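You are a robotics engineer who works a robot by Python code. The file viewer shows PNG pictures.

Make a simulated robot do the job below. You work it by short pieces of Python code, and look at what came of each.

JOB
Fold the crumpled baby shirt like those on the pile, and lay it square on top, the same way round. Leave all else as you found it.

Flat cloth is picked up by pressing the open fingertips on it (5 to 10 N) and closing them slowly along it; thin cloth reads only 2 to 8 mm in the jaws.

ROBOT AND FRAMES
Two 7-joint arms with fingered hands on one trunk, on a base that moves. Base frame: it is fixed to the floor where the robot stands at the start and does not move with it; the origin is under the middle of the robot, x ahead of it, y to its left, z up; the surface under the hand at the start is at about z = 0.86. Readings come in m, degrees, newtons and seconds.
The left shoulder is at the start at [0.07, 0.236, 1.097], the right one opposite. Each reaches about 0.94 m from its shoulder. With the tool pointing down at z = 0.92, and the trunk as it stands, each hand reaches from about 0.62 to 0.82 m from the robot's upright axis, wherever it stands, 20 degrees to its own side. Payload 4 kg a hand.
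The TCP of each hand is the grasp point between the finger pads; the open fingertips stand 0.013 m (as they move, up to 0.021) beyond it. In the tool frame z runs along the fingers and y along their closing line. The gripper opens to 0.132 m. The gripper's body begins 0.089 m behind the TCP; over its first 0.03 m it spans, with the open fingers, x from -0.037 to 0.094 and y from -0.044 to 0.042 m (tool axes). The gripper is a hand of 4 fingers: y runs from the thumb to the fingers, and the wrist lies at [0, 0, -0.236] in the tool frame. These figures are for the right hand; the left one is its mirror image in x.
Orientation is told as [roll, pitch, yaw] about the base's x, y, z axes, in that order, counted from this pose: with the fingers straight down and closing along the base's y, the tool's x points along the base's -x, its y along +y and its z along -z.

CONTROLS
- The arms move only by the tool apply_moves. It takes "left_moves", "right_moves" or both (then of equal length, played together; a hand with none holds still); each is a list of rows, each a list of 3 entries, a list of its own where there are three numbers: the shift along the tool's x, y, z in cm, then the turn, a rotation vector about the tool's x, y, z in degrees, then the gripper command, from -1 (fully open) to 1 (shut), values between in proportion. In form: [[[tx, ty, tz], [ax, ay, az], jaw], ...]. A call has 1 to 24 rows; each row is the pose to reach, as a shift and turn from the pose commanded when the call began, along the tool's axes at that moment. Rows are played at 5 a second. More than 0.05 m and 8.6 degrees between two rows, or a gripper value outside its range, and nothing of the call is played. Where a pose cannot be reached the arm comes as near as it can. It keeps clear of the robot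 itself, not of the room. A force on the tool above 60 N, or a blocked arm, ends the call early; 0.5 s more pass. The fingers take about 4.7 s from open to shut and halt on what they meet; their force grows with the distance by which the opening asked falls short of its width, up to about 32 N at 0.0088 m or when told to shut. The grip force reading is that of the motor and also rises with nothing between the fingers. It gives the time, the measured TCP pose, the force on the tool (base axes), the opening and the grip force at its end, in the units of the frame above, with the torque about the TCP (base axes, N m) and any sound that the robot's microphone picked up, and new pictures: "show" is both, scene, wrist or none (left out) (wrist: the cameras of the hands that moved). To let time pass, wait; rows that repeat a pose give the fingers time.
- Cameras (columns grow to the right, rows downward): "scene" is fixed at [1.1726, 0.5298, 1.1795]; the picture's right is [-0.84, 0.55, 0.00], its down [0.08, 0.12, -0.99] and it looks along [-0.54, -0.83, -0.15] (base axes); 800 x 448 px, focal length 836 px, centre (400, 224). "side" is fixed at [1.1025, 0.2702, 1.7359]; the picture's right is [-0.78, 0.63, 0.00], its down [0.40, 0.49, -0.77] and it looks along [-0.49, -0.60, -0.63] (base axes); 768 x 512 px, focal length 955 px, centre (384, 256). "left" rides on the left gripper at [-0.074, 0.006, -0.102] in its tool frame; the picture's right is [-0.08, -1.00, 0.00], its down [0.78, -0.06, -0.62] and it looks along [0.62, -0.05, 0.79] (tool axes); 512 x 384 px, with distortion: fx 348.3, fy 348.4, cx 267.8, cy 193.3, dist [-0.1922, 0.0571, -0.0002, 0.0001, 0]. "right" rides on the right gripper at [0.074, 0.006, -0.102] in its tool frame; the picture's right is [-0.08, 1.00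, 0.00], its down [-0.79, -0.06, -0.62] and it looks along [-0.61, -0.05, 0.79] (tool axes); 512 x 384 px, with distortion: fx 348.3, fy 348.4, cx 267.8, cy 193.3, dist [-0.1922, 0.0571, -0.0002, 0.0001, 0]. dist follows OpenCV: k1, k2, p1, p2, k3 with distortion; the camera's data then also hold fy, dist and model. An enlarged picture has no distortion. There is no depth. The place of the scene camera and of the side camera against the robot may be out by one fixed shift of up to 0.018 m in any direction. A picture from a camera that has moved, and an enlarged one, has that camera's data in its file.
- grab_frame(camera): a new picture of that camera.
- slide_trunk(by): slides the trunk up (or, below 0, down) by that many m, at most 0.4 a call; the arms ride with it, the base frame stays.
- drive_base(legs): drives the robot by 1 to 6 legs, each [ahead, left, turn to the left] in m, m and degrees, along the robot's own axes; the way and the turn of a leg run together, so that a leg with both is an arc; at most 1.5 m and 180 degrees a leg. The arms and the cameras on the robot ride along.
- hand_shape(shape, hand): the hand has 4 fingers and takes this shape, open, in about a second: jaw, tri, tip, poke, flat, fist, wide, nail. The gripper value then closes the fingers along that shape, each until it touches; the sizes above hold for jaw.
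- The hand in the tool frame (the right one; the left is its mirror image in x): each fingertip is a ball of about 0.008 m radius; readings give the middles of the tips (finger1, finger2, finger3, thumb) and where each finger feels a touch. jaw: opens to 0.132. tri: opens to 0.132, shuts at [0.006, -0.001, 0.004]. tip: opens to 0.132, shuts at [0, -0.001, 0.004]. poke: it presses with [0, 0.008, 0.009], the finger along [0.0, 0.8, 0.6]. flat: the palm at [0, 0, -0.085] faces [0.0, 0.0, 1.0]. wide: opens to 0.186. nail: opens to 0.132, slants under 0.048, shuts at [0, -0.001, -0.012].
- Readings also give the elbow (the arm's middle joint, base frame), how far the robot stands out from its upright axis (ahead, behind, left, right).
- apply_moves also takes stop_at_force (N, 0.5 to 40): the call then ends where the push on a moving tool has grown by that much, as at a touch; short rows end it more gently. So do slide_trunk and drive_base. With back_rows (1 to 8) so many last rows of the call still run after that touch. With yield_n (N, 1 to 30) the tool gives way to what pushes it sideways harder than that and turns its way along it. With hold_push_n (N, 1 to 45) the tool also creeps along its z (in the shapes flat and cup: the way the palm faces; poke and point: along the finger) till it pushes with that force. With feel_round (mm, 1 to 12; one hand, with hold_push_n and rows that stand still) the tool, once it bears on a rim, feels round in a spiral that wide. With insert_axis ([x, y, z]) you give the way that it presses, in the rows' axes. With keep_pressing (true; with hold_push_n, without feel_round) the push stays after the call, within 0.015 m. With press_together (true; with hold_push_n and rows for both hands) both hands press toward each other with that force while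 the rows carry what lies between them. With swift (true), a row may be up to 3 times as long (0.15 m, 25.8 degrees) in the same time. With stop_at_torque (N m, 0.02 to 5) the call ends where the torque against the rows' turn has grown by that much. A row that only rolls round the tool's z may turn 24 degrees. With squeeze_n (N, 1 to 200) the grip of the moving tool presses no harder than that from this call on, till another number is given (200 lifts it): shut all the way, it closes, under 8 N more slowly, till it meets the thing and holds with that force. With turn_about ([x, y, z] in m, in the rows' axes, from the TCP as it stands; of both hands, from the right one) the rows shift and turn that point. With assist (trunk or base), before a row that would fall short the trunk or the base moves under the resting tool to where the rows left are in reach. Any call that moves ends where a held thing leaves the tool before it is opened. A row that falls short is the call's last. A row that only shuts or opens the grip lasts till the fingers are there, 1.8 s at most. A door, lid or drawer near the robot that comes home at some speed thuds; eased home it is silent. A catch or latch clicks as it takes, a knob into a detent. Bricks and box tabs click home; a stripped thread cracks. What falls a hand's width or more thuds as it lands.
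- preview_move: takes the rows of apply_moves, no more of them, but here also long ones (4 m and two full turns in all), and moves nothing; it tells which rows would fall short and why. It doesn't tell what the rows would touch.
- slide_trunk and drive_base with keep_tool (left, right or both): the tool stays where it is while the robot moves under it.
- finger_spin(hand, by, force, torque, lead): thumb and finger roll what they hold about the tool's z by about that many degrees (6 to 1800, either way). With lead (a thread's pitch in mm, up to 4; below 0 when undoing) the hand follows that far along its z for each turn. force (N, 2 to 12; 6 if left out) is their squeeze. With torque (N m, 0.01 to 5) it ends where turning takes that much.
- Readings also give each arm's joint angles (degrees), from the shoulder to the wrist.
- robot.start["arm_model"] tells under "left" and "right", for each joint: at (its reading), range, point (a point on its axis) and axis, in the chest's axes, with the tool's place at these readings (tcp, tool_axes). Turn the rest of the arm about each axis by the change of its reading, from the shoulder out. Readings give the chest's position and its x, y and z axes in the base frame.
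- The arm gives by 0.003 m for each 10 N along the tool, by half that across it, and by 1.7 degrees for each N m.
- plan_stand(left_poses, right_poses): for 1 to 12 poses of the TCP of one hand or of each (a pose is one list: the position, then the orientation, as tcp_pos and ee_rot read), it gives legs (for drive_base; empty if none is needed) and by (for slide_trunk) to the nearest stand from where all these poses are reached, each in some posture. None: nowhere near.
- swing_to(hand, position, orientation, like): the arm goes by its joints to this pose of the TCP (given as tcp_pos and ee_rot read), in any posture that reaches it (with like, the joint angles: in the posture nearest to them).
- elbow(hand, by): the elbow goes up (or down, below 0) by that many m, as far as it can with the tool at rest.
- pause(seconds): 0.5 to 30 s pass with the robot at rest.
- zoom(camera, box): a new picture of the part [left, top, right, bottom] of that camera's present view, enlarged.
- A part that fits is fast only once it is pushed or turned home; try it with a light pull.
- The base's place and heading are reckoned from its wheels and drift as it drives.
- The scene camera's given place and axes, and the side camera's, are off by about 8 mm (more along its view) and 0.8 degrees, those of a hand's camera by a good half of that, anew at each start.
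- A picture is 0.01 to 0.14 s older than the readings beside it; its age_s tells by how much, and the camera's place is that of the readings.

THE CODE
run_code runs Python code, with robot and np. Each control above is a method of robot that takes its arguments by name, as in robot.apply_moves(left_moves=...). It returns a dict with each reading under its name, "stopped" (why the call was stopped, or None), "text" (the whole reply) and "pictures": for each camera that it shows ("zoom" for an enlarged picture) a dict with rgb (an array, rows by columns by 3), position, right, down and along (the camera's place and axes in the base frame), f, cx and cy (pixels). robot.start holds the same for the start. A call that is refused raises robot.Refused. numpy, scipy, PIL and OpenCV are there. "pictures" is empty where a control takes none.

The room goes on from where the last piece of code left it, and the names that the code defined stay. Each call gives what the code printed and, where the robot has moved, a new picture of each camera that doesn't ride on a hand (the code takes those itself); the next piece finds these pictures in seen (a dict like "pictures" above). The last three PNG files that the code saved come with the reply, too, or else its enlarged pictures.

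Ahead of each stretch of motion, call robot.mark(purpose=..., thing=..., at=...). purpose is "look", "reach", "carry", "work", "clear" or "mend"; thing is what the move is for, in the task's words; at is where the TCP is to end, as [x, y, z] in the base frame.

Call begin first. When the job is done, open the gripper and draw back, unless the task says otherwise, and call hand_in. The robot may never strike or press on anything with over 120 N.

Request:
begin()

```text
The code runs in /workdir/runs/start0.
t: 0.0
left_tcp_pos: [0.5335, -0.0923, 1.0354]
left_ee_rot: [0.0, 0.4, -0.4]
left_contact_force: [0.0, 0.0, 0.0]
left_wrist_torque: [0.0, 0.0, 0.0]
left_opening: 0.132
left_grasp_force: 0.0
left_shape: jaw
left_fingertips: [[-0.0228, 0.0743, 0.0052], [-0.0004, 0.0738, 0.0046], [0.0224, 0.0735, 0.0047], [-0.0006, -0.0755, 0.0045]]
left_joint angles: [137.0, -14.4, -122.1, 63.3, -73.2, 60.1, -107.2]
left_elbow: [0.307, 0.1228, 1.3261]
right_tcp_pos: [0.3898, -0.5711, 1.0551]
right_ee_rot: [0.4, 0.1, -0.2]
right_contact_force: [0.0, 0.0, 0.0]
right_wrist_torque: [0.0, 0.0, 0.0]
right_opening: 0.132
right_grasp_force: 0.0
right_shape: jaw
right_fingertips: [[0.0231, 0.0742, 0.0047], [0.0, 0.0736, 0.0046], [-0.0227, 0.0741, 0.006], [0.0001, -0.0747, 0.0044]]
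right_joint angles: [-0.9, 140.5, -9.3, 91.9, -77.0, 50.3, 4.3]
right_elbow: [0.105, -0.461, 1.3609]
trunk travel left (down, up): [-0.576, 0.364]
robot x, y, heading: [-0.0005, 0.0013, -0.0]
stands out: [0.64, 0.29, 0.3, 0.66]
chest position: [0.0032, -0.0024, 1.0962]
chest axes: [[1.0, 0.0, -0.0029], [0.0, 1.0, 0.0023], [0.0029, -0.0023, 1.0]]
at 0 s; pictures: scene, side
```

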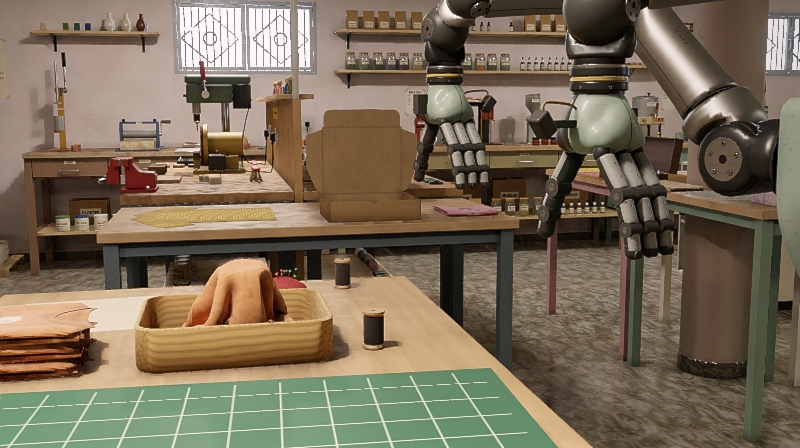

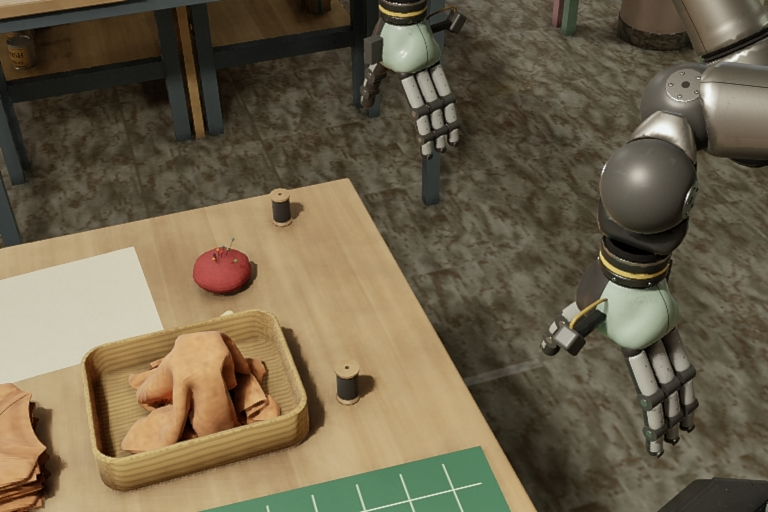

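```python
import numpy as np, cv2, json
from PIL import Image
print(robot.start.keys())
print(robot.start['arm_model'])
for k,v in robot.start['pictures'].items():
    print(k,{kk:(vv if kk!='rgb' else vv.shape) for kk,vv in v.items()})
L=robot.grab_frame(camera='left'); R=robot.grab_frame(camera='right')
print(L['text']); 
for n,r in (('left',L),('right',R)):
    p=r['pictures'][n]
    print({kk:(vv if kk!='rgb' else vv.shape) for kk,vv in p.items()})
    Image.fromarray(p['rgb']).resize((1024,768),Image.LANCZOS).save(f'{n}0.png')
```

```text
dict_keys(['stopped', 'text', 't', 'left_tcp_pos', 'left_ee_rot', 'left_contact_force', 'left_wrist_torque', 'left_opening', 'left_grasp_force', 'left_shape', 'left_fingertips', 'left_joint angles', 'left_elbow', 'right_tcp_pos', 'right_ee_rot', 'right_contact_force', 'right_wrist_torque', 'right_opening', 'right_grasp_force', 'right_shape', 'right_fingertips', 'right_joint angles', 'right_elbow', 'trunk travel left (down, up)', 'robot x, y, heading', 'stands out', 'chest position', 'chest axes', 'pictures', 'arm_model'])
{'left': {'at': [136.96, -14.4, -122.06, 63.33, -73.25, 60.11, -107.16], 'range': [[-66.0, 170.0], [-23.0, 147.0], [-147.0, 147.0], [2.0, 144.0], [-84.0, 84.0], [-115.0, 115.0], [-172.0, 172.0]], 'point': [[0.0668, 0.1647, 0.0001], [0.0668, 0.238, -0.0001], [0.1355, 0.2122, 0.074], [0.3035, 0.1263, 0.2306], [0.4628, -0.1059, 0.2184], [0.5279, -0.0865, 0.1791], [0.5278, -0.0868, 0.1241]], 'axis': [[0.0, -1.0, 0.0023], [-0.7329, 0.0015, 0.6804], [-0.659, 0.2472, -0.7104], [0.7109, 0.513, -0.481], [-0.4787, -0.1481, -0.8654], [-0.2884, 0.9575, -0.0043], [0.0017, 0.005, 1.0]], 'slides': [False, False, False, False, False, False, False], 'tcp': [0.5275, -0.0877, -0.0572], 'tool_axes': [[-1.0, 0.007, 0.0017], [0.007, 1.0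, -0.005], [-0.0017, -0.005, -1.0]]}, 'right': {'at': [-0.93, 140.46, -9.31, 91.88, -76.96, 50.32, 4.25], 'range': [[-66.0, 170.0], [-23.0, 147.0], [-147.0, 147.0], [2.0, 144.0], [-84.0, 84.0], [-115.0, 115.0], [-172.0, 172.0]], 'point': [[0.0668, -0.1598, 0.0008], [0.0668, -0.233, 0.001], [0.0679, -0.2992, 0.0815], [0.1013, -0.4575, 0.2657], [0.3785, -0.5067, 0.2503], [0.3829, -0.5668, 0.2001], [0.3831, -0.5667, 0.1451]], 'axis': [[0.0, -1.0, 0.0023], [-0.9999, 0.0, 0.0133], [0.0102, -0.6348, 0.7726], [0.1701, 0.7625, 0.6243], [0.0425, -0.6386, 0.7684], [0.9975, 0.0706, 0.0035], [0.0033, 0.0022, -1.0]], 'slides': [False, False, False, False, False, False, False], 'tcp': [0.3837, -0.5663, -0.0362], 'tool_axes': [[-1.0, 0.0035, -0.0033], [0.0035, 1.0, 0.0022], [0.0033, 0.0022, -1.0]]}}
scene {'position': array([1.1726, 0.5298, 1.1795]), 'right': array([-0.8363,  0.5482,  0.    ]), 'down': array([ 0.0796,  0.1214, -0.9894]), 'along': array([-0.5424, -0.8275, -0.1452]), 'f': 836.0, 'cx': 400.0, 'cy': 224.0, 'age_s': 0.093, 'rgb': (448, 800, 3)}
right {'position': array([ 0.3162, -0.5659,  1.1574]), 'right': array([0.0814, 0.9967, 0.007 ]), 'down': array([ 0.7859, -0.0685,  0.6144]), 'along': array([ 0.6129, -0.0445, -0.7889]), 'f': 348.3, 'cx': 267.8, 'cy': 193.3, 'fy': 348.4, 'dist': array([-1.922e-01,  5.710e-02, -2.000e-04,  1.000e-04,  0.000e+00]), 'model': 'radial', 'age_s': 0.069, 'rgb': (384, 512, 3)}
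left {'position': array([ 0.6091, -0.0879,  1.1364]), 'right': array([ 7.000e-02, -9.975e-01, -4.000e-04]), 'down': array([-0.7809, -0.0551,  0.6223]), 'along': array([-0.6208, -0.0433, -0.7827]), 'f': 348.3, 'cx': 267.8, 'cy': 193.3, 'fy': 348.4, 'dist': array([-1.922e-01,  5.710e-02, -2.000e-04,  1.000e-04,  0.000e+00]), 'model': 'radial', 'age_s': 0.081, 'rgb': (384, 512, 3)}
side {'position': array([1.1025, 0.2702, 1.7359]), 'right': array([-0.7766,  0.63  ,  0.    ]), 'down': array([ 0.3983,  0.491 , -0.7747]), 'along': array([-0.4881, -0.6017, -0.6323]), 'f': 955.4, 'cx': 384.0, 'cy': 256.0, 'age_s': 0.085, 'rgb': (512, 768, 3)}
taken
{'position': array([ 0.6091, -0.0879,  1.1364]), 'right': array([ 7.000e-02, -9.975e-01, -4.000e-04]), 'down': array([-0.7809, -0.0551,  0.6223]), 'along': array([-0.6208, -0.0433, -0.7827]), 'f': 348.3, 'cx': 267.8, 'cy': 193.3, 'fy': 348.4, 'dist': array([-1.922e-01,  5.710e-02, -2.000e-04,  1.000e-04,  0.000e+00]), 'model': 'radial', 'age_s': 0.081, 'rgb': (384, 512, 3)}
{'position': array([ 0.3162, -0.5659,  1.1574]), 'right': array([0.0814, 0.9967, 0.007 ]), 'down': array([ 0.7859, -0.0685,  0.6144]), 'along': array([ 0.6129, -0.0445, -0.7889]), 'f': 348.3, 'cx': 267.8, 'cy': 193.3, 'fy': 348.4, 'dist': array([-1.922e-01,  5.710e-02, -2.000e-04,  1.000e-04,  0.000e+00]), 'model': 'radial', 'age_s': 0.069, 'rgb': (384, 512, 3)}
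at 0 s; pictures: left0.png, right0.png
```

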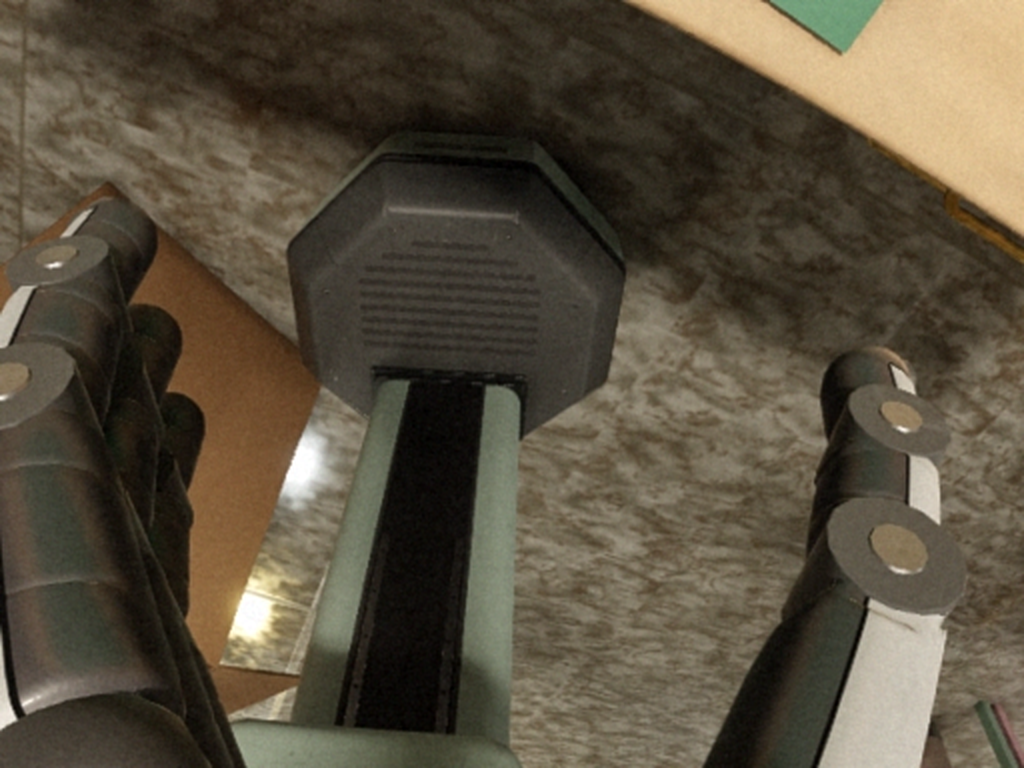

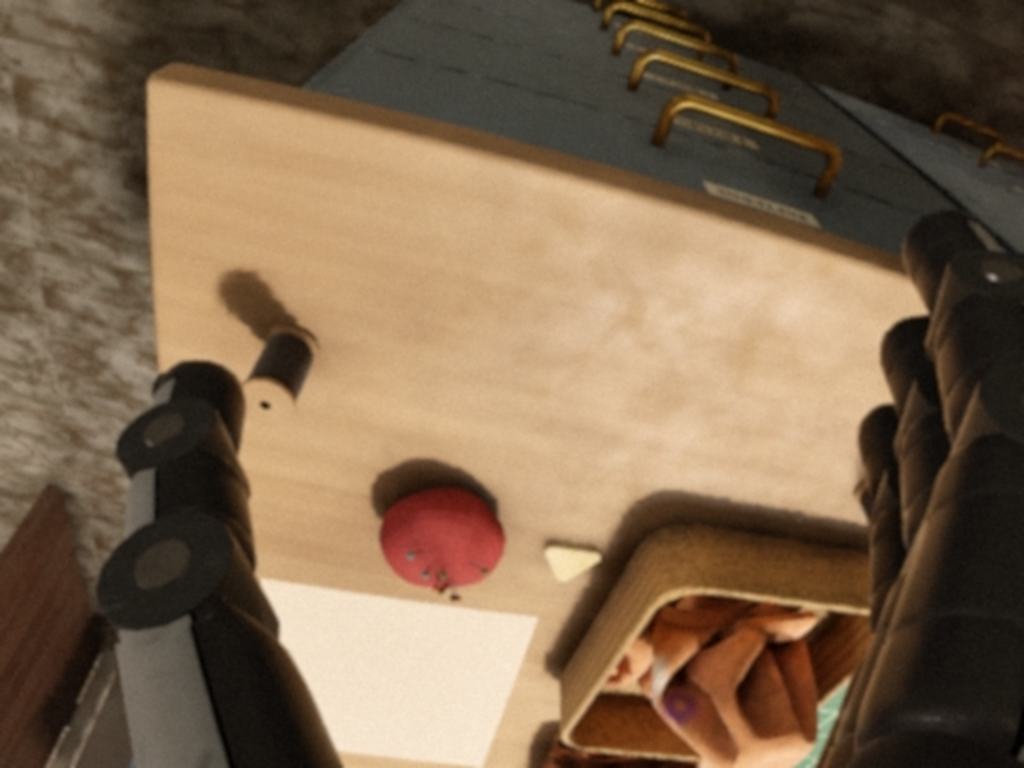

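```python
from scipy.spatial.transform import Rotation as Rot
def ray(p,u,v):
    if 'dist' in p:
        K=np.array([[p['f'],0,p['cx']],[0,p.get('fy',p['f']),p['cy']],[0,0,1]])
        x,y=cv2.undistortPointsIter(np.array([[[u,v]]],float),K,np.array(p['dist']),None,None,(cv2.TERM_CRITERIA_COUNT|cv2.TERM_CRITERIA_EPS,50,1e-9))[0,0]
    else:
        x=(u-p['cx'])/p['f']; y=(v-p['cy'])/p.get('fy',p['f'])
    d=np.array(p['along'])+x*np.array(p['right'])+y*np.array(p['down'])
    return np.array(p['position']),d/np.linalg.norm(d)
def hit(p,u,v,z=0.86):
    o,d=ray(p,u,v); return o+d*(z-o[2])/d[2]
def proj(p,P):
    P=np.atleast_2d(np.array(P,float))-np.array(p['position'])
    z=P@np.array(p['along']); x=P@np.array(p['right'])/z; y=P@np.array(p['down'])/z
    if 'dist' in p:
        k1,k2,p1,p2,k3=p['dist']; r2=x*x+y*y; s=1+k1*r2+k2*r2*r2+k3*r2**3
        x,y=x*s+2*p1*x*y+p2*(r2+2*x*x), y*s+p1*(r2+2*y*y)+2*p2*x*y
    return np.stack([p['f']*x+p['cx'],p.get('fy',p['f'])*y+p['cy'],z],-1)
def tri(obs):
    A=np.zeros((3,3));b=np.zeros(3);rs=[]
    for p,u,v in obs:
        o,d=ray(p,u,v);M=np.eye(3)-np.outer(d,d);A+=M;b+=M@o;rs.append((o,M))
    X=np.linalg.solve(A,b); return X,[float(np.linalg.norm(M@(X-o))) for o,M in rs]
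np.set_printoptions(precision=4,suppress=True)
S0=robot.start['pictures']
sc,sd=S0['scene'],S0['side']; rr=R['pictures']['right']; ll=L['pictures']['left']
print('spool1 top',tri([(sc,373.5,312),(sd,346.5,368)]))
print('spool2 top',tri([(sc,342.5,259),(sd,280,193),(rr,133,202)]))
print('mat corner',tri([(sc,492,368),(sd,481,447),(ll,422,26)]))
print('table corner',tri([(sc,407,277),(sd,349,179),(rr,76,40)]))
for nm,(p,u,v) in dict(tabcorner=(sd,349,179),tabedge=(sd,535,511),tabside=(sd,0,249),matc=(sd,481,447),mat2=(sd,205,511),mat3=(sc,0,394),mat4=(sc,558,447),paper=(sd,134,247),pile=(sc,80,376),pile2=(sd,44,508)).items():
    print(nm,hit(p,u,v))
z1=robot.zoom(camera='side',box=[0,280,345,510])['pictures']['zoom']
Image.fromarray(z1['rgb']).save('z1.png')
z2=robot.zoom(camera='scene',box=[0,270,200,400])['pictures']['zoom']
Image.fromarray(z2['rgb']).save('z2.png')
z3=robot.zoom(camera='side',box=[0,370,150,512])['pictures']['zoom']
Image.fromarray(z3['rgb']).save('z3.png')
print(z1['rgb'].shape,z2['rgb'].shape,z3['rgb'].shape)
```

```text
spool1 top (array([ 0.6259, -0.3788,  0.9075]), [0.006397193067848984, 0.006397193067848955])
spool2 top (array([ 0.4961, -0.7023,  0.9199]), [0.013220299836796344, 0.011530272490304737, 0.0035071206605143687])
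mat corner (array([ 0.5643, -0.2091,  0.8687]), [0.004850963759704184, 0.0049291774090745024, 0.002095551731094206])
table corner (array([ 0.3553, -0.7243,  0.8704]), [0.018667121998571908, 0.010996912487635025, 0.00883009399194899])
tabcorner [ 0.3467 -0.7509  0.86  ]
tabedge [ 0.5758 -0.1172  0.86  ]
tabside [ 0.8525 -0.9298  0.86  ]
matc [ 0.5603 -0.2189  0.86  ]
mat2 [ 0.8558 -0.3443  0.86  ]
mat3 [ 1.0563 -0.4526  0.86  ]
mat4 [ 0.6422 -0.0102  0.86  ]
paper [ 0.698  -0.8106  0.86  ]
pile [ 0.9684 -0.468   0.86  ]
pile2 [ 0.9908 -0.4589  0.86  ]
(512, 768, 3) (448, 800, 3) (512, 768, 3)
at 0 s; pictures: z1.png, z2.png, z3.png
```

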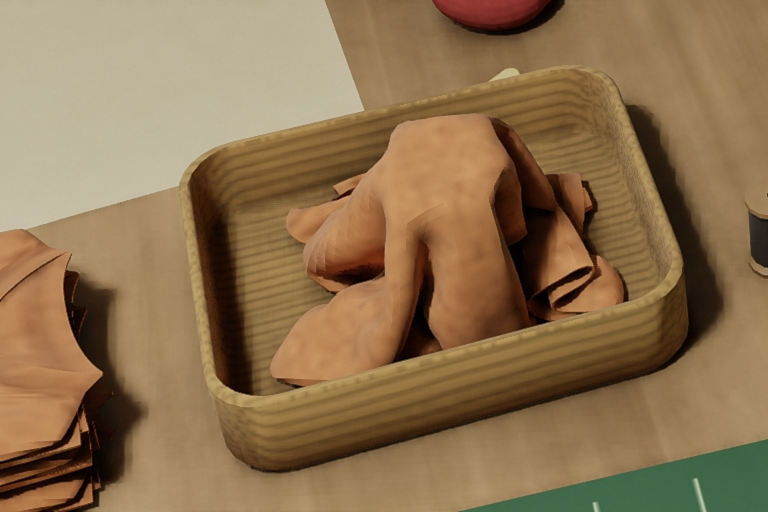

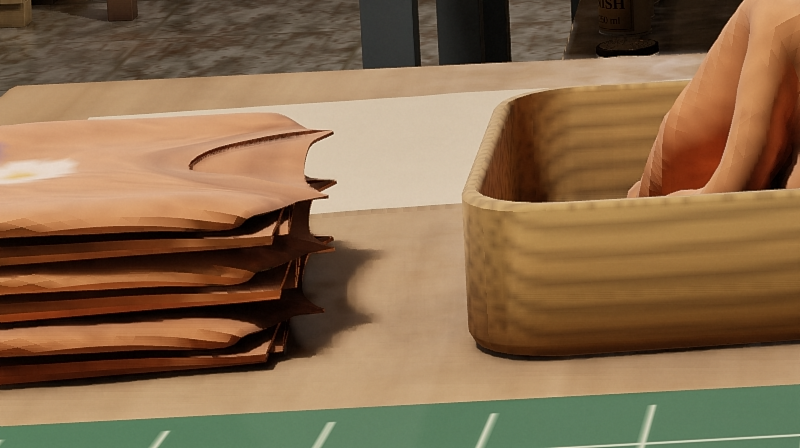

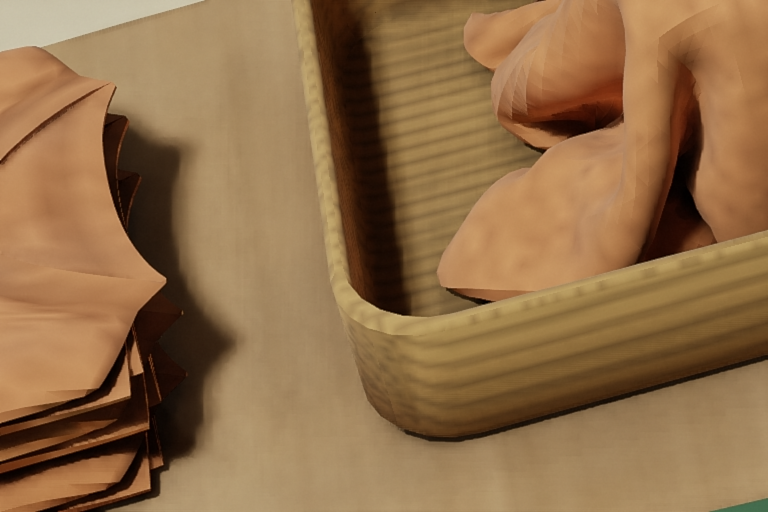

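```python
TH=np.radians(-20.0)
U=np.array([np.cos(TH),np.sin(TH),0]);V=np.array([-np.sin(TH),np.cos(TH),0]);Z=np.array([0,0,1.])
def T2B(u,v,z): return u*U+v*V+z*Z
def B2T(P): P=np.array(P); return np.stack([P@U,P@V,P@Z],-1)
def ortho(p,u0,u1,v0,v1,z=0.865,res=0.001,grid=0.1):
    # image: up = +u, left = +v
    us=np.arange(u1,u0,-res); vs=np.arange(v1,v0,-res)
    uu,vv=np.meshgrid(us,vs,indexing='ij')
    P=uu[...,None]*U+vv[...,None]*V+z*Z
    q=proj(p,P.reshape(-1,3)).reshape(*uu.shape,3)
    Pc=(P-np.array(p['position'])); rr2=(Pc@p['right'])**2+(Pc@p['down'])**2
    bad=(q[...,2]<0.01)|(rr2/np.maximum(q[...,2],1e-3)**2>1.6)
    mx=q[...,0].astype(np.float32);my=q[...,1].astype(np.float32);mx[bad]=-10
    im=cv2.remap(np.ascontiguousarray(p['rgb']),mx,my,cv2.INTER_CUBIC)
    if grid:
        ov=im.copy()
        for g in np.arange(np.ceil(u0/grid)*grid,u1,grid):
            r=int(round((u1-g)/res)); cv2.line(ov,(0,r),(im.shape[1],r),(0,255,255),1); cv2.putText(im,f'{g:.2f}',(2,r-2),0,0.4,(255,255,0),1);cv2.putText(ov,f'{g:.2f}',(2,r-2),0,0.4,(255,255,0),1)
        for g in np.arange(np.ceil(v0/grid)*grid,v1,grid):
            c=int(round((v1-g)/res)); cv2.line(ov,(c,0),(c,im.shape[0]),(0,255,255),1); cv2.putText(im,f'{g:.2f}',(c+2,12),0,0.4,(255,255,0),1);cv2.putText(ov,f'{g:.2f}',(c+2,12),0,0.4,(255,255,0),1)
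        im=cv2.addWeighted(im,0.7,ov,0.3,0)
    return im
def save(n,im): Image.fromarray(im).save(n)
a=ortho(sc,0.4,1.5,-0.8,0.5,res=0.0015);b=ortho(sd,0.4,1.5,-0.8,0.5,res=0.0015)
save('o1.png',np.hstack([a,b]))
z2=robot.zoom(camera='scene',box=[0,290,134,390])['pictures']['zoom']
save('z2.png',z2['rgb'])
z3=robot.zoom(camera='side',box=[0,430,123,512])['pictures']['zoom']
save('z3.png',z3['rgb'])
print(B2T(hit(sc,4,295)))
```

```text
[ 1.2513 -0.578   0.86  ]
at 0 s; pictures: o1.png, z2.png, z3.png
```

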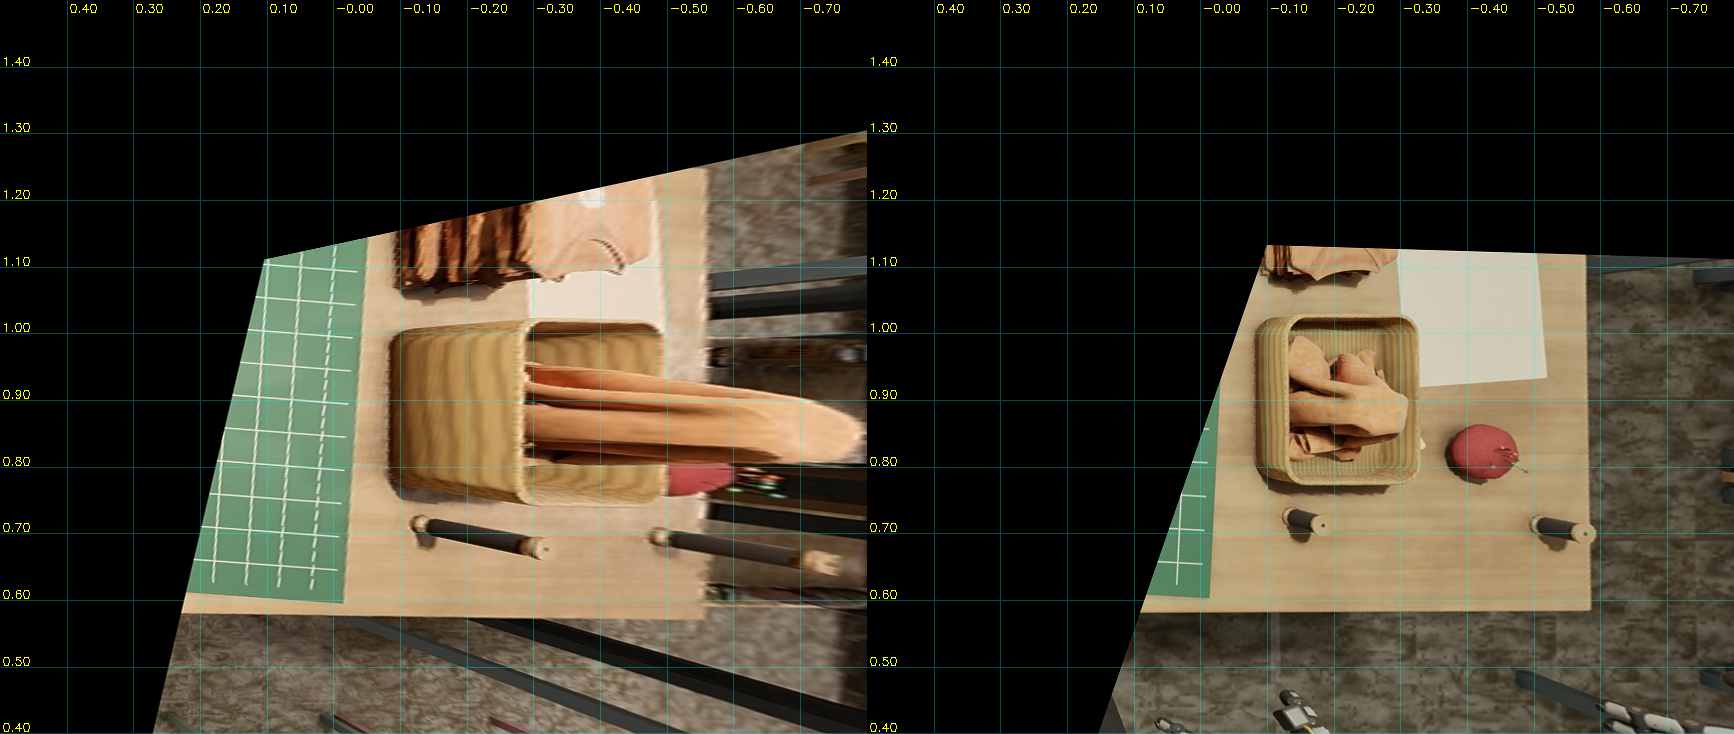

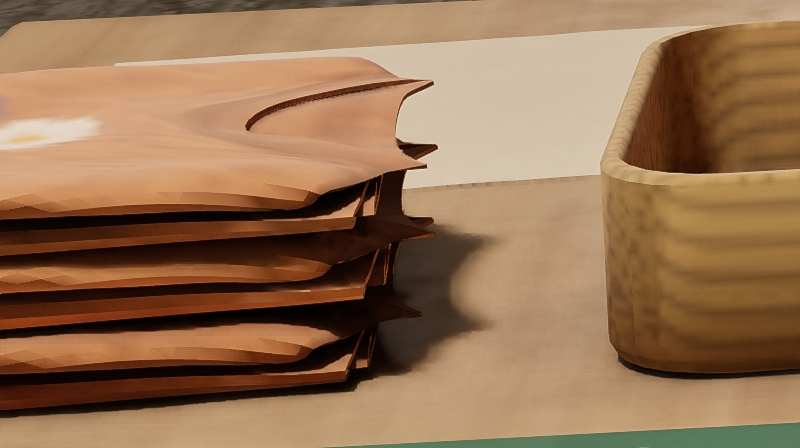

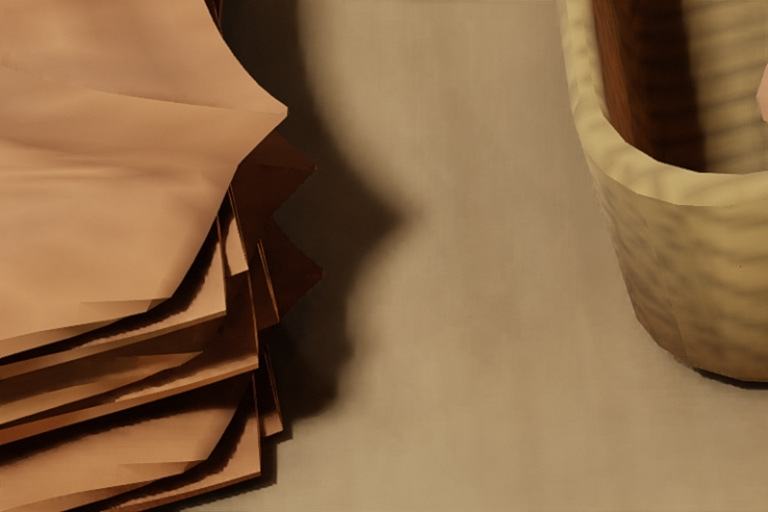

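```python
AM=robot.start['arm_model']
R0=np.diag([-1.,1.,-1.])
def rpy2R(rpy): return Rot.from_euler('xyz',rpy,degrees=True).as_matrix()@R0
def R2rpy(Rm): return Rot.from_matrix(Rm@R0.T).as_euler('xyz',degrees=True)
def rodr(a,t):
    K=np.array([[0,-a[2],a[1]],[a[2],0,-a[0]],[-a[1],a[0],0]]);return np.eye(3)+np.sin(t)*K+(1-np.cos(t))*K@K
class Arm:
    def __init__(s,h):
        m=AM[h];s.q0=np.array(m['at']);s.rng=np.array(m['range']);s.pt=np.array(m['point']);ax=np.array(m['axis']);s.ax=ax/np.linalg.norm(ax,axis=1)[:,None]
        s.tcp=np.array(m['tcp']);Rm=np.array(m['tool_axes']).T;u,_,vt=np.linalg.svd(Rm);s.R=u@vt
    def fk(s,q,full=False):
        Rm=np.eye(3);t=np.zeros(3);P=[];A=[]
        for i in range(7):
            P.append(Rm@s.pt[i]+t);A.append(Rm@s.ax[i])
            Ri=rodr(s.ax[i],np.radians(q[i]-s.q0[i]));ti=s.pt[i]-Ri@s.pt[i]
            t=Rm@ti+t;Rm=Rm@Ri
        p=Rm@s.tcp+t;Rt=Rm@s.R
        return (p,Rt,np.array(P),np.array(A)) if full else (p,Rt)
    def ik(s,p,Rt,q,it=60,marg=3,center=0.02):
        q=np.array(q,float);lo=s.rng[:,0]+marg;hi=s.rng[:,1]-marg;mid=(lo+hi)/2;half=(hi-lo)/2
        for k in range(it):
            pp,RR,P,A=s.fk(q,True)
            e=np.r_[p-pp,0.25*Rot.from_matrix(Rt@RR.T).as_rotvec()]
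            if np.linalg.norm(e)<2e-4 and k>(8 if center else 0): break
            J=np.vstack([np.cross(A,pp-P).T,0.25*A.T])
            w=np.ones(7)
            for _ in range(3):
                Jw=J*w;Ji=Jw.T@np.linalg.inv(Jw@Jw.T+2e-4*np.eye(6));dq=Ji@e
                if center and k<it-15:
                    g=-((q-mid)/half)**5*center*10;dq=dq+(np.eye(7)-Ji@Jw)@(g*w)
                dq=np.degrees(dq*w);m=np.abs(dq).max()
                if m>15:dq*=15/m
                bad=((q+dq<lo)&(dq<0)&(q<=lo+1e-6))|((q+dq>hi)&(dq>0)&(q>=hi-1e-6))
                if not bad.any():break
                w[bad]=0
            q=np.clip(q+dq,lo,hi)
        pp,RR=s.fk(q);return q,np.linalg.norm(p-pp),np.degrees(np.linalg.norm(Rot.from_matrix(Rt@RR.T).as_rotvec()))
ARM={h:Arm(h) for h in('left','right')}
for h in ARM:
    a=ARM[h];print(h,a.fk(a.q0)); 
    p,Rt,P,A=a.fk(np.array([0,0,0,0,0,0,0.]),True);print('zero',p);print(P);print(A);print(Rt)
print(ARM['right'].fk(ARM['left'].q0))
```

```text
left (array([ 0.5275, -0.0877, -0.0572]), array([[-1.    ,  0.007 , -0.0017],
       [ 0.007 ,  1.    , -0.005 ],
       [ 0.0017, -0.005 , -1.    ]]))
zero [ 0.0696  0.2357 -0.9424]
[[ 0.0668  0.1647  0.0001]
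 [ 0.0668  0.238  -0.    ]
 [ 0.0671  0.2377 -0.1043]
 [ 0.0992  0.2371 -0.3474]
 [ 0.0687  0.2364 -0.6276]
 [ 0.0689  0.2362 -0.7061]
 [ 0.0691  0.2361 -0.7611]]
[[ 0.     -1.      0.0023]
 [ 1.     -0.0001  0.0029]
 [-0.0029  0.0024  1.    ]
 [-0.     -1.      0.0025]
 [ 1.      0.      0.0029]
 [-0.     -1.      0.0024]
 [-0.0028  0.0024  1.    ]]
[[ 0.0001  1.      0.0028]
 [ 1.     -0.0001 -0.0024]
 [-0.0024  0.0028 -1.    ]]
right (array([ 0.3837, -0.5663, -0.0362]), array([[-1.    ,  0.0035,  0.0033],
       [ 0.0035,  1.    ,  0.0022],
       [-0.0033,  0.0022, -1.    ]]))
zero [ 0.0695 -0.2351 -0.9413]
[[ 0.0668 -0.1598  0.0008]
 [ 0.0668 -0.233   0.001 ]
 [ 0.0671 -0.2332 -0.1032]
 [ 0.0992 -0.2337 -0.3463]
 [ 0.0686 -0.2344 -0.6266]
 [ 0.0689 -0.2346 -0.705 ]
 [ 0.069  -0.2347 -0.76  ]]
[[ 0.     -1.      0.0023]
 [-1.     -0.     -0.0029]
 [ 0.0029 -0.0023 -1.    ]
 [ 0.     -1.      0.0023]
 [-1.     -0.     -0.0028]
 [ 0.     -1.      0.0024]
 [ 0.0029 -0.0023 -1.    ]]
[[-0.0001  1.      0.0029]
 [ 1.      0.0001 -0.0023]
 [-0.0023  0.0029 -1.    ]]
(array([ 0.5274,  0.0924, -0.0577]), array([[ 1.    ,  0.0068, -0.0018],
       [ 0.0068, -1.    ,  0.0005],
       [-0.0018, -0.0005, -1.    ]]))
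at 0 s; pictures: none, as the robot has not moved
```

```python
import time
rng=np.random.default_rng(0)
def ik_multi(h,p,Rt,n=6,seed=None):
    a=ARM[h];out=[]
    seeds=[np.array([20,30,0,70,0,-30,90.]),np.array([60,60,-60,60,-40,-30,0.]),a.q0]+[a.rng[:,0]+rng.random(7)*(a.rng[:,1]-a.rng[:,0]) for _ in range(n)]
    for q in seeds:
        q,ep,er=a.ik(p,Rt,q,it=50)
        if ep<0.002 and er<1: out.append(q)
    return out
t0=time.time()
for cz in (1.10,1.25,1.40):
  for tilt in (0,25,45):
    s=''
    for x in (0.35,0.45,0.55,0.65,0.75,0.8,0.85,0.9):
        Rt=rpy2R([0,-tilt,0])
        sol=ik_multi('right',np.array([x,-0.15,0.87-cz]),Rt,n=2)
        s+=f' {x}:{len(sol)}'
        if x==0.55 and sol: ex=np.round(sol[0])
    print(cz,tilt,s,ex,Rt[:,2])
print(time.time()-t0)
```

```text
1.1 0  0.35:3 0.45:3 0.55:2 0.65:2 0.75:1 0.8:0 0.85:0 0.9:0 [ 115.   27. -113.   95.  -77.   21.   66.] [ 0.  0. -1.]
1.1 25  0.35:0 0.45:4 0.55:3 0.65:2 0.75:3 0.8:2 0.85:2 0.9:0 [ 112.   37. -106.  119.  -75.  -11.   81.] [ 0.4226  0.     -0.9063]
1.1 45  0.35:0 0.45:0 0.55:2 0.65:3 0.75:3 0.8:2 0.85:3 0.9:3 [ 115.   35. -116.  132.  -71.  -37.   95.] [ 0.7071  0.     -0.7071]
1.25 0  0.35:3 0.45:2 0.55:2 0.65:3 0.75:2 0.8:0 0.85:0 0.9:0 [  91.   28. -104.   89.  -76.    1.   61.] [ 0.  0. -1.]
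1.25 25  0.35:0 0.45:4 0.55:4 0.65:3 0.75:3 0.8:3 0.85:3 0.9:0 [ 82.  38. -96. 111. -73. -34.  70.] [ 0.4226  0.     -0.9063]
1.25 45  0.35:0 0.45:4 0.55:3 0.65:3 0.75:4 0.8:3 0.85:3 0.9:4 [ 19.  38. -41. 123. -33. -76.  -5.] [ 0.7071  0.     -0.7071]
1.4 0  0.35:3 0.45:2 0.55:2 0.65:2 0.75:0 0.8:0 0.85:0 0.9:0 [ 62.  24. -82.  70. -77. -22.  41.] [ 0.  0. -1.]
1.4 25  0.35:3 0.45:3 0.55:2 0.65:3 0.75:4 0.8:0 0.85:0 0.9:0 [ 31.  33. -53.  95. -55. -60.  17.] [ 0.4226  0.     -0.9063]
1.4 45  0.35:4 0.45:3 0.55:4 0.65:3 0.75:3 0.8:2 0.85:0 0.9:0 [ 20.  38. -67. 102.  18. -57. -34.] [ 0.7071  0.     -0.7071]
3.1476247310638428
at 0 s; pictures: none, as the robot has not moved
```

```python
for z in (0,0.1,0.2,0.3):
    print(z,[hit(ll,u/2,v/2,z) for u,v in ((400,131),(535,137),(385,157),(535,163),(289,255),(625,270))])
print('table edge L',B2T(hit(ll,625/2,2/2,0.865)),B2T(hit(ll,1020/2,240/2,0.865)))
print('table edge R',B2T(hit(rr,170/2,80/2,0.865)),B2T(hit(rr,890/2,285/2,0.865)))
for z in (0.7,0.75,0.8): print('handle',z,B2T(hit(rr,680/2,102/2,z)),B2T(hit(rr,835/2,150/2,z)),B2T(hit(ll,950/2,205/2,z)))
z1=robot.zoom(camera='left',box=[256,0,512,192])['pictures']['zoom'];save('z1.png',np.clip(z1['rgb'].astype(float)*1.8,0,255).astype(np.uint8))
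z2=robot.zoom(camera='right',box=[256,0,512,192])['pictures']['zoom'];save('z2.png',np.clip(z2['rgb'].astype(float)*1.8,0,255).astype(np.uint8))
z3=robot.zoom(camera='right',box=[270,265,430,384])['pictures']['zoom'];save('z3.png',z3['rgb'])
print(z3['rgb'].shape,z3['f'])
```

```text
0 [array([0.2314, 0.1112, 0.    ]), array([ 0.2337, -0.1128,  0.    ]), array([0.1848, 0.1382, 0.    ]), array([ 0.1883, -0.116 ,  0.    ]), array([-0.0122,  0.3295,  0.    ]), array([-0.0053, -0.2967,  0.    ])]
0.1 [array([0.2647, 0.0937, 0.1   ]), array([ 0.2667, -0.1106,  0.1   ]), array([0.2221, 0.1183, 0.1   ]), array([ 0.2254, -0.1135,  0.1   ]), array([0.0425, 0.2928, 0.1   ]), array([ 0.0488, -0.2783,  0.1   ])]
0.2 [array([0.2979, 0.0762, 0.2   ]), array([ 0.2998, -0.1084,  0.2   ]), array([0.2595, 0.0984, 0.2   ]), array([ 0.2624, -0.111 ,  0.2   ]), array([0.0971, 0.256 , 0.2   ]), array([ 0.1029, -0.2599,  0.2   ])]
0.3 [array([0.3311, 0.0587, 0.3   ]), array([ 0.3328, -0.1062,  0.3   ]), array([0.2968, 0.0785, 0.3   ]), array([ 0.2994, -0.1086,  0.3   ]), array([0.1518, 0.2193, 0.3   ]), array([ 0.1569, -0.2416,  0.3   ])]
table edge L [0.5807 0.0808 0.865 ] [ 0.5771 -0.1329  0.865 ]
table edge R [ 0.5913 -0.5544  0.865 ] [ 0.6008 -0.2059  0.865 ]
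handle 0.7 [ 0.5821 -0.2975  0.7   ] [ 0.5796 -0.181   0.7   ] [ 0.556  -0.2173  0.7   ]
handle 0.75 [ 0.5721 -0.3113  0.75  ] [ 0.5699 -0.2075  0.75  ] [ 0.5613 -0.178   0.75  ]
handle 0.8 [ 0.5621 -0.3251  0.8   ] [ 0.5602 -0.2341  0.8   ] [ 0.5666 -0.1387  0.8   ]
(384, 512, 3) 959.3
at 0 s; pictures: z1.png, z2.png, z3.png
```

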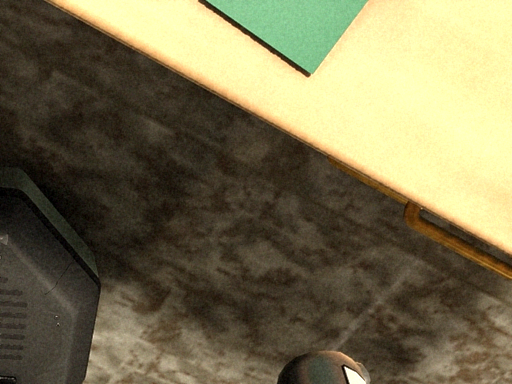

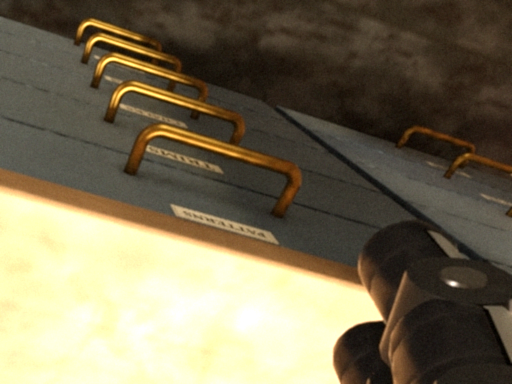

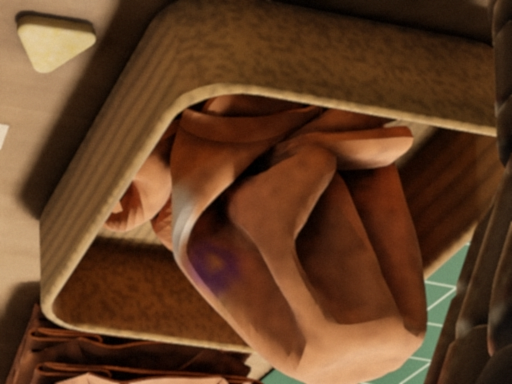

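```python
def leg_for(dx,dy,th):
    t=np.radians(th)
    if abs(t)<1e-6: return [dx,dy,0]
    M=np.array([[np.sin(t),-(1-np.cos(t))],[1-np.cos(t),np.sin(t)]])/t
    a,l=np.linalg.solve(M,[dx,dy]);return [float(a),float(l),float(th)]
LAST=robot.start
def rep(r,hands=('left','right')):
    global LAST
    LAST=r
    print('t',r['t'],'stopped',r['stopped'],'base',r['robot x, y, heading'],'chest z',r['chest position'][2])
    for h in hands:
        rpy=np.array(r[h+'_ee_rot']);Rt=Rot.from_euler('z',20,degrees=True).as_matrix()@rpy2R(rpy)
        print(' ',h,'uvz',B2T(r[h+'_tcp_pos']),'rpyT',np.round(R2rpy(Rt),1),'F',r[h+'_contact_force'],'open',r[h+'_opening'],'gf',r[h+'_grasp_force'],'q',np.round(r[h+'_joint angles']))
tgt=T2B(0.235,0.15,0)
robot.mark(purpose='reach',thing='crumpled baby shirt',at=[float(x) for x in T2B(0.88,-0.17,1.2)])
r=robot.slide_trunk(by=0.23);rep(r)
leg=leg_for(tgt[0],tgt[1],-20);print(leg)
r=robot.drive_base(legs=[leg]);rep(r);print(r['text'])
print(B2T([r['robot x, y, heading'][0],r['robot x, y, heading'][1],0]))
for n in ('left','right'):
    p=robot.grab_frame(camera=n)['pictures'][n];save(n+'.png',cv2.resize(p['rgb'],None,fx=2,fy=2,interpolation=cv2.INTER_CUBIC));globals()['p1'+n]=p
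```

```text
t 3.2 stopped None base [-0.0005, 0.0013, -0.0] chest z 1.3262
  left uvz [0.5334 0.0949 1.265 ] rpyT [-0.   0.5 19.6] F [0.1, 0.0, -0.1] open 0.132 gf 0.0 q [ 137.  -14. -122.   64.  -73.   60. -107.]
  right uvz [ 0.5621 -0.4041  1.2838] rpyT [ 0.5  0.2 19.8] F [0.0, 0.4, -0.4] open 0.132 gf 0.1 q [ -1. 140.  -9.  92. -77.  50.   4.]
[0.2587889090978518, 0.10745857341936951, -20.0]
t 5.5 stopped None base [0.2671, 0.0607, -20.6] chest z 1.3264
  left uvz [0.7641 0.0472 1.267 ] rpyT [ 0.1  0.4 -1.1] F [-0.1, -0.2, 0.1] open 0.132 gf 0.0 q [ 137.  -14. -122.   64.  -73.   60. -107.]
  right uvz [ 0.6154 -0.4298  1.2852] rpyT [ 0.5  0.1 -0.8] F [-0.1, -0.1, 0.1] open 0.132 gf 0.2 q [ -1. 140.  -9.  92. -77.  50.   4.]
t: 5.5
left_tcp_pos: [0.7342, -0.217, 1.267]
left_ee_rot: [0.1, 0.4, -21.1]
left_contact_force: [-0.1, -0.2, 0.1]
left_wrist_torque: [0.03, -0.02, 0.0]
left_opening: 0.132
left_grasp_force: 0.0
left_shape: jaw
left_fingertips: [[-0.0228, 0.0743, 0.0052], [-0.0004, 0.0738, 0.0046], [0.0224, 0.0735, 0.0047], [-0.0006, -0.0755, 0.0045]]
left_joint angles: [137.2, -14.5, -122.1, 63.5, -73.1, 60.3, -107.0]
left_elbow: [0.6, 0.0661, 1.5571]
right_tcp_pos: [0.4313, -0.6144, 1.2852]
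right_ee_rot: [0.5, 0.1, -20.8]
right_contact_force: [-0.1, -0.1, 0.1]
right_wrist_torque: [0.03, 0.02, -0.01]
right_opening: 0.132
right_grasp_force: 0.2
right_shape: jaw
right_fingertips: [[0.0231, 0.0742, 0.0047], [0.0, 0.0736, 0.0046], [-0.0227, 0.0741, 0.006], [0.0001, -0.0747, 0.0044]]
right_joint angles: [-0.8, 140.4, -9.4, 91.9, -77.0, 50.4, 4.2]
right_elbow: [0.2059, -0.4099, 1.5909]
trunk travel left (down, up): [-0.806, 0.134]
robot x, y, heading: [0.2671, 0.0607, -20.6]
stands out: [0.63, 0.29, 0.3, 0.66]
chest position: [0.2706, 0.0538, 1.3264]
chest axes: [[0.9359, -0.3524, -0.0011], [0.3524, 0.9359, 0.0031], [0.0, -0.0033, 1.0]]
[0.2302 0.1484 0.    ]
at 6 s; pictures: scene, side, left.png, right.png
```

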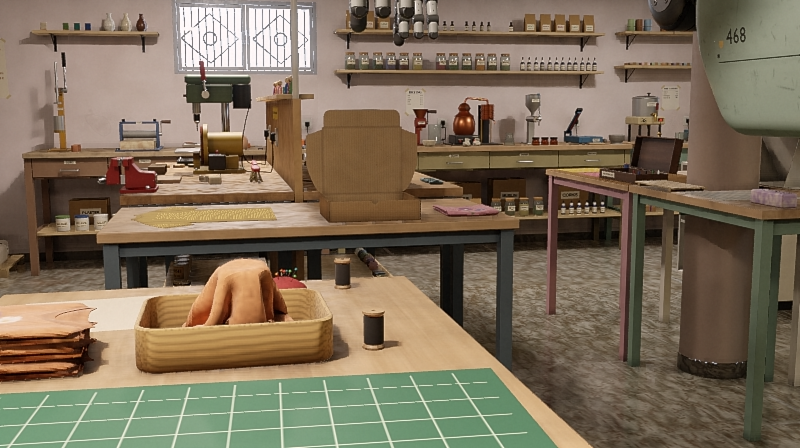

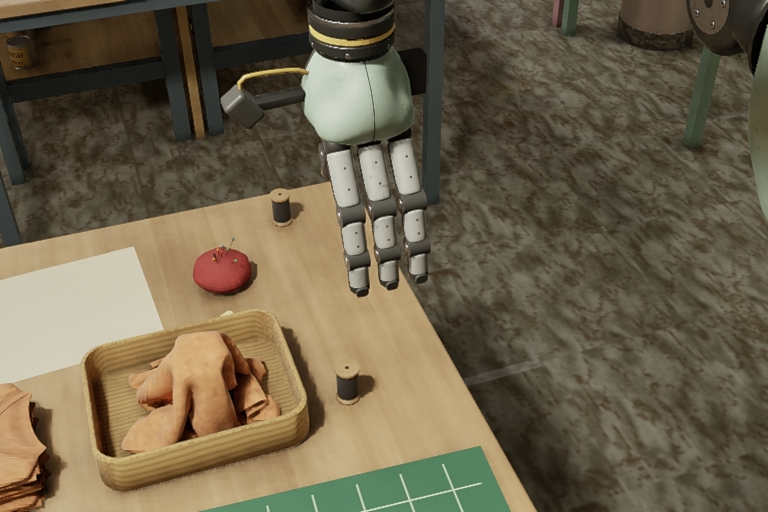

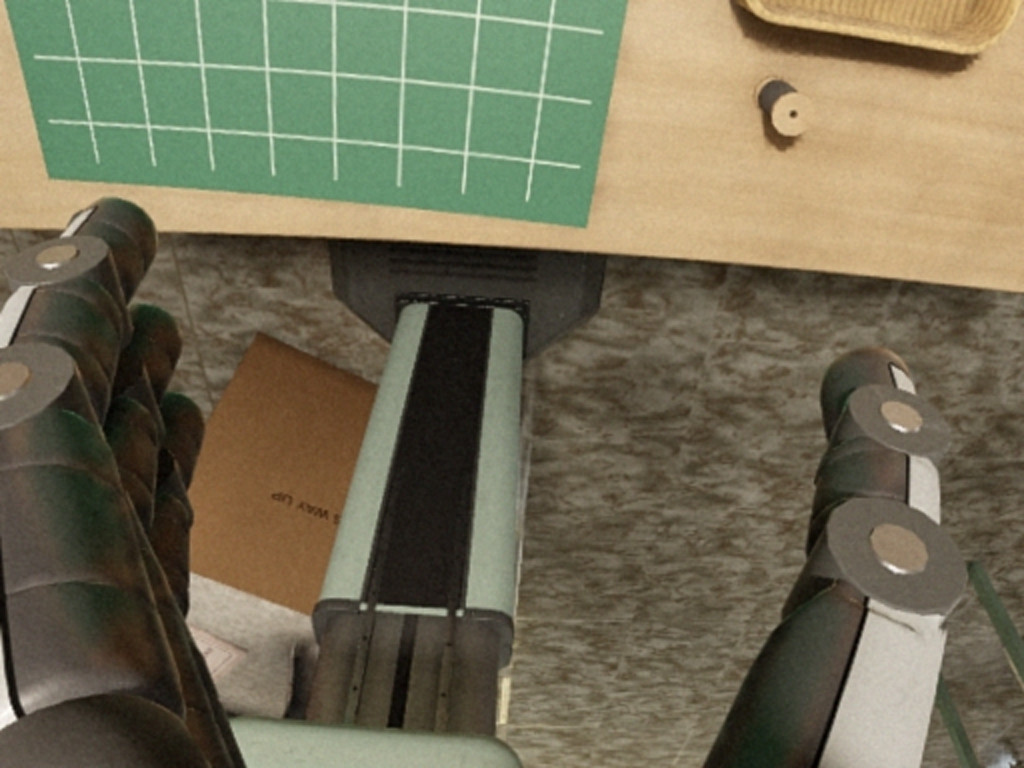

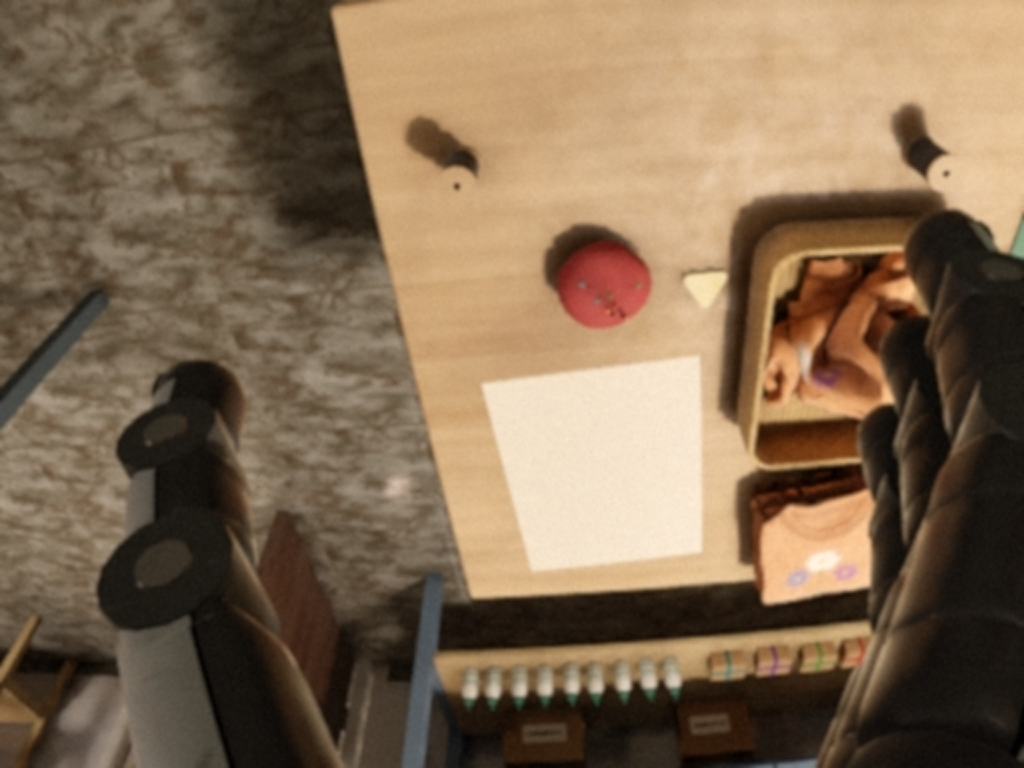

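```python
def zm(cam,box): return robot.zoom(camera=cam,box=[int(b) for b in box])['pictures']['zoom']
def up(im,f=2,rot=True,gain=1.0):
    im=cv2.resize(im,None,fx=f,fy=f,interpolation=cv2.INTER_CUBIC)
    if gain!=1: im=np.clip(im.astype(float)*gain,0,255).astype(np.uint8)
    return np.ascontiguousarray(im[::-1,::-1]) if rot else im
zp=zm('right',[360,225,460,310]);save('z1.png',up(zp['rgb']))
zb=zm('right',[360,110,480,220]);save('z2.png',up(zb['rgb']))
print({k:v for k,v in zp.items() if k!='rgb'},zp['rgb'].shape)
save('o1.png',np.hstack([ortho(p1left,0.5,1.3,-0.4,0.6,res=0.0012),ortho(p1right,0.5,1.3,-0.6,0.1,res=0.0012)]))
```

```text
{'position': array([ 0.3643, -0.5834,  1.3873]), 'right': array([0.4274, 0.904 , 0.0094]), 'down': array([ 0.7104, -0.3423,  0.615 ]), 'along': array([ 0.5592, -0.2562, -0.7884]), 'f': 1411.0, 'cx': -357.3, 'cy': -130.5, 'age_s': 0.09} (384, 512, 3)
at 6 s; pictures: z1.png, z2.png, o1.png
```

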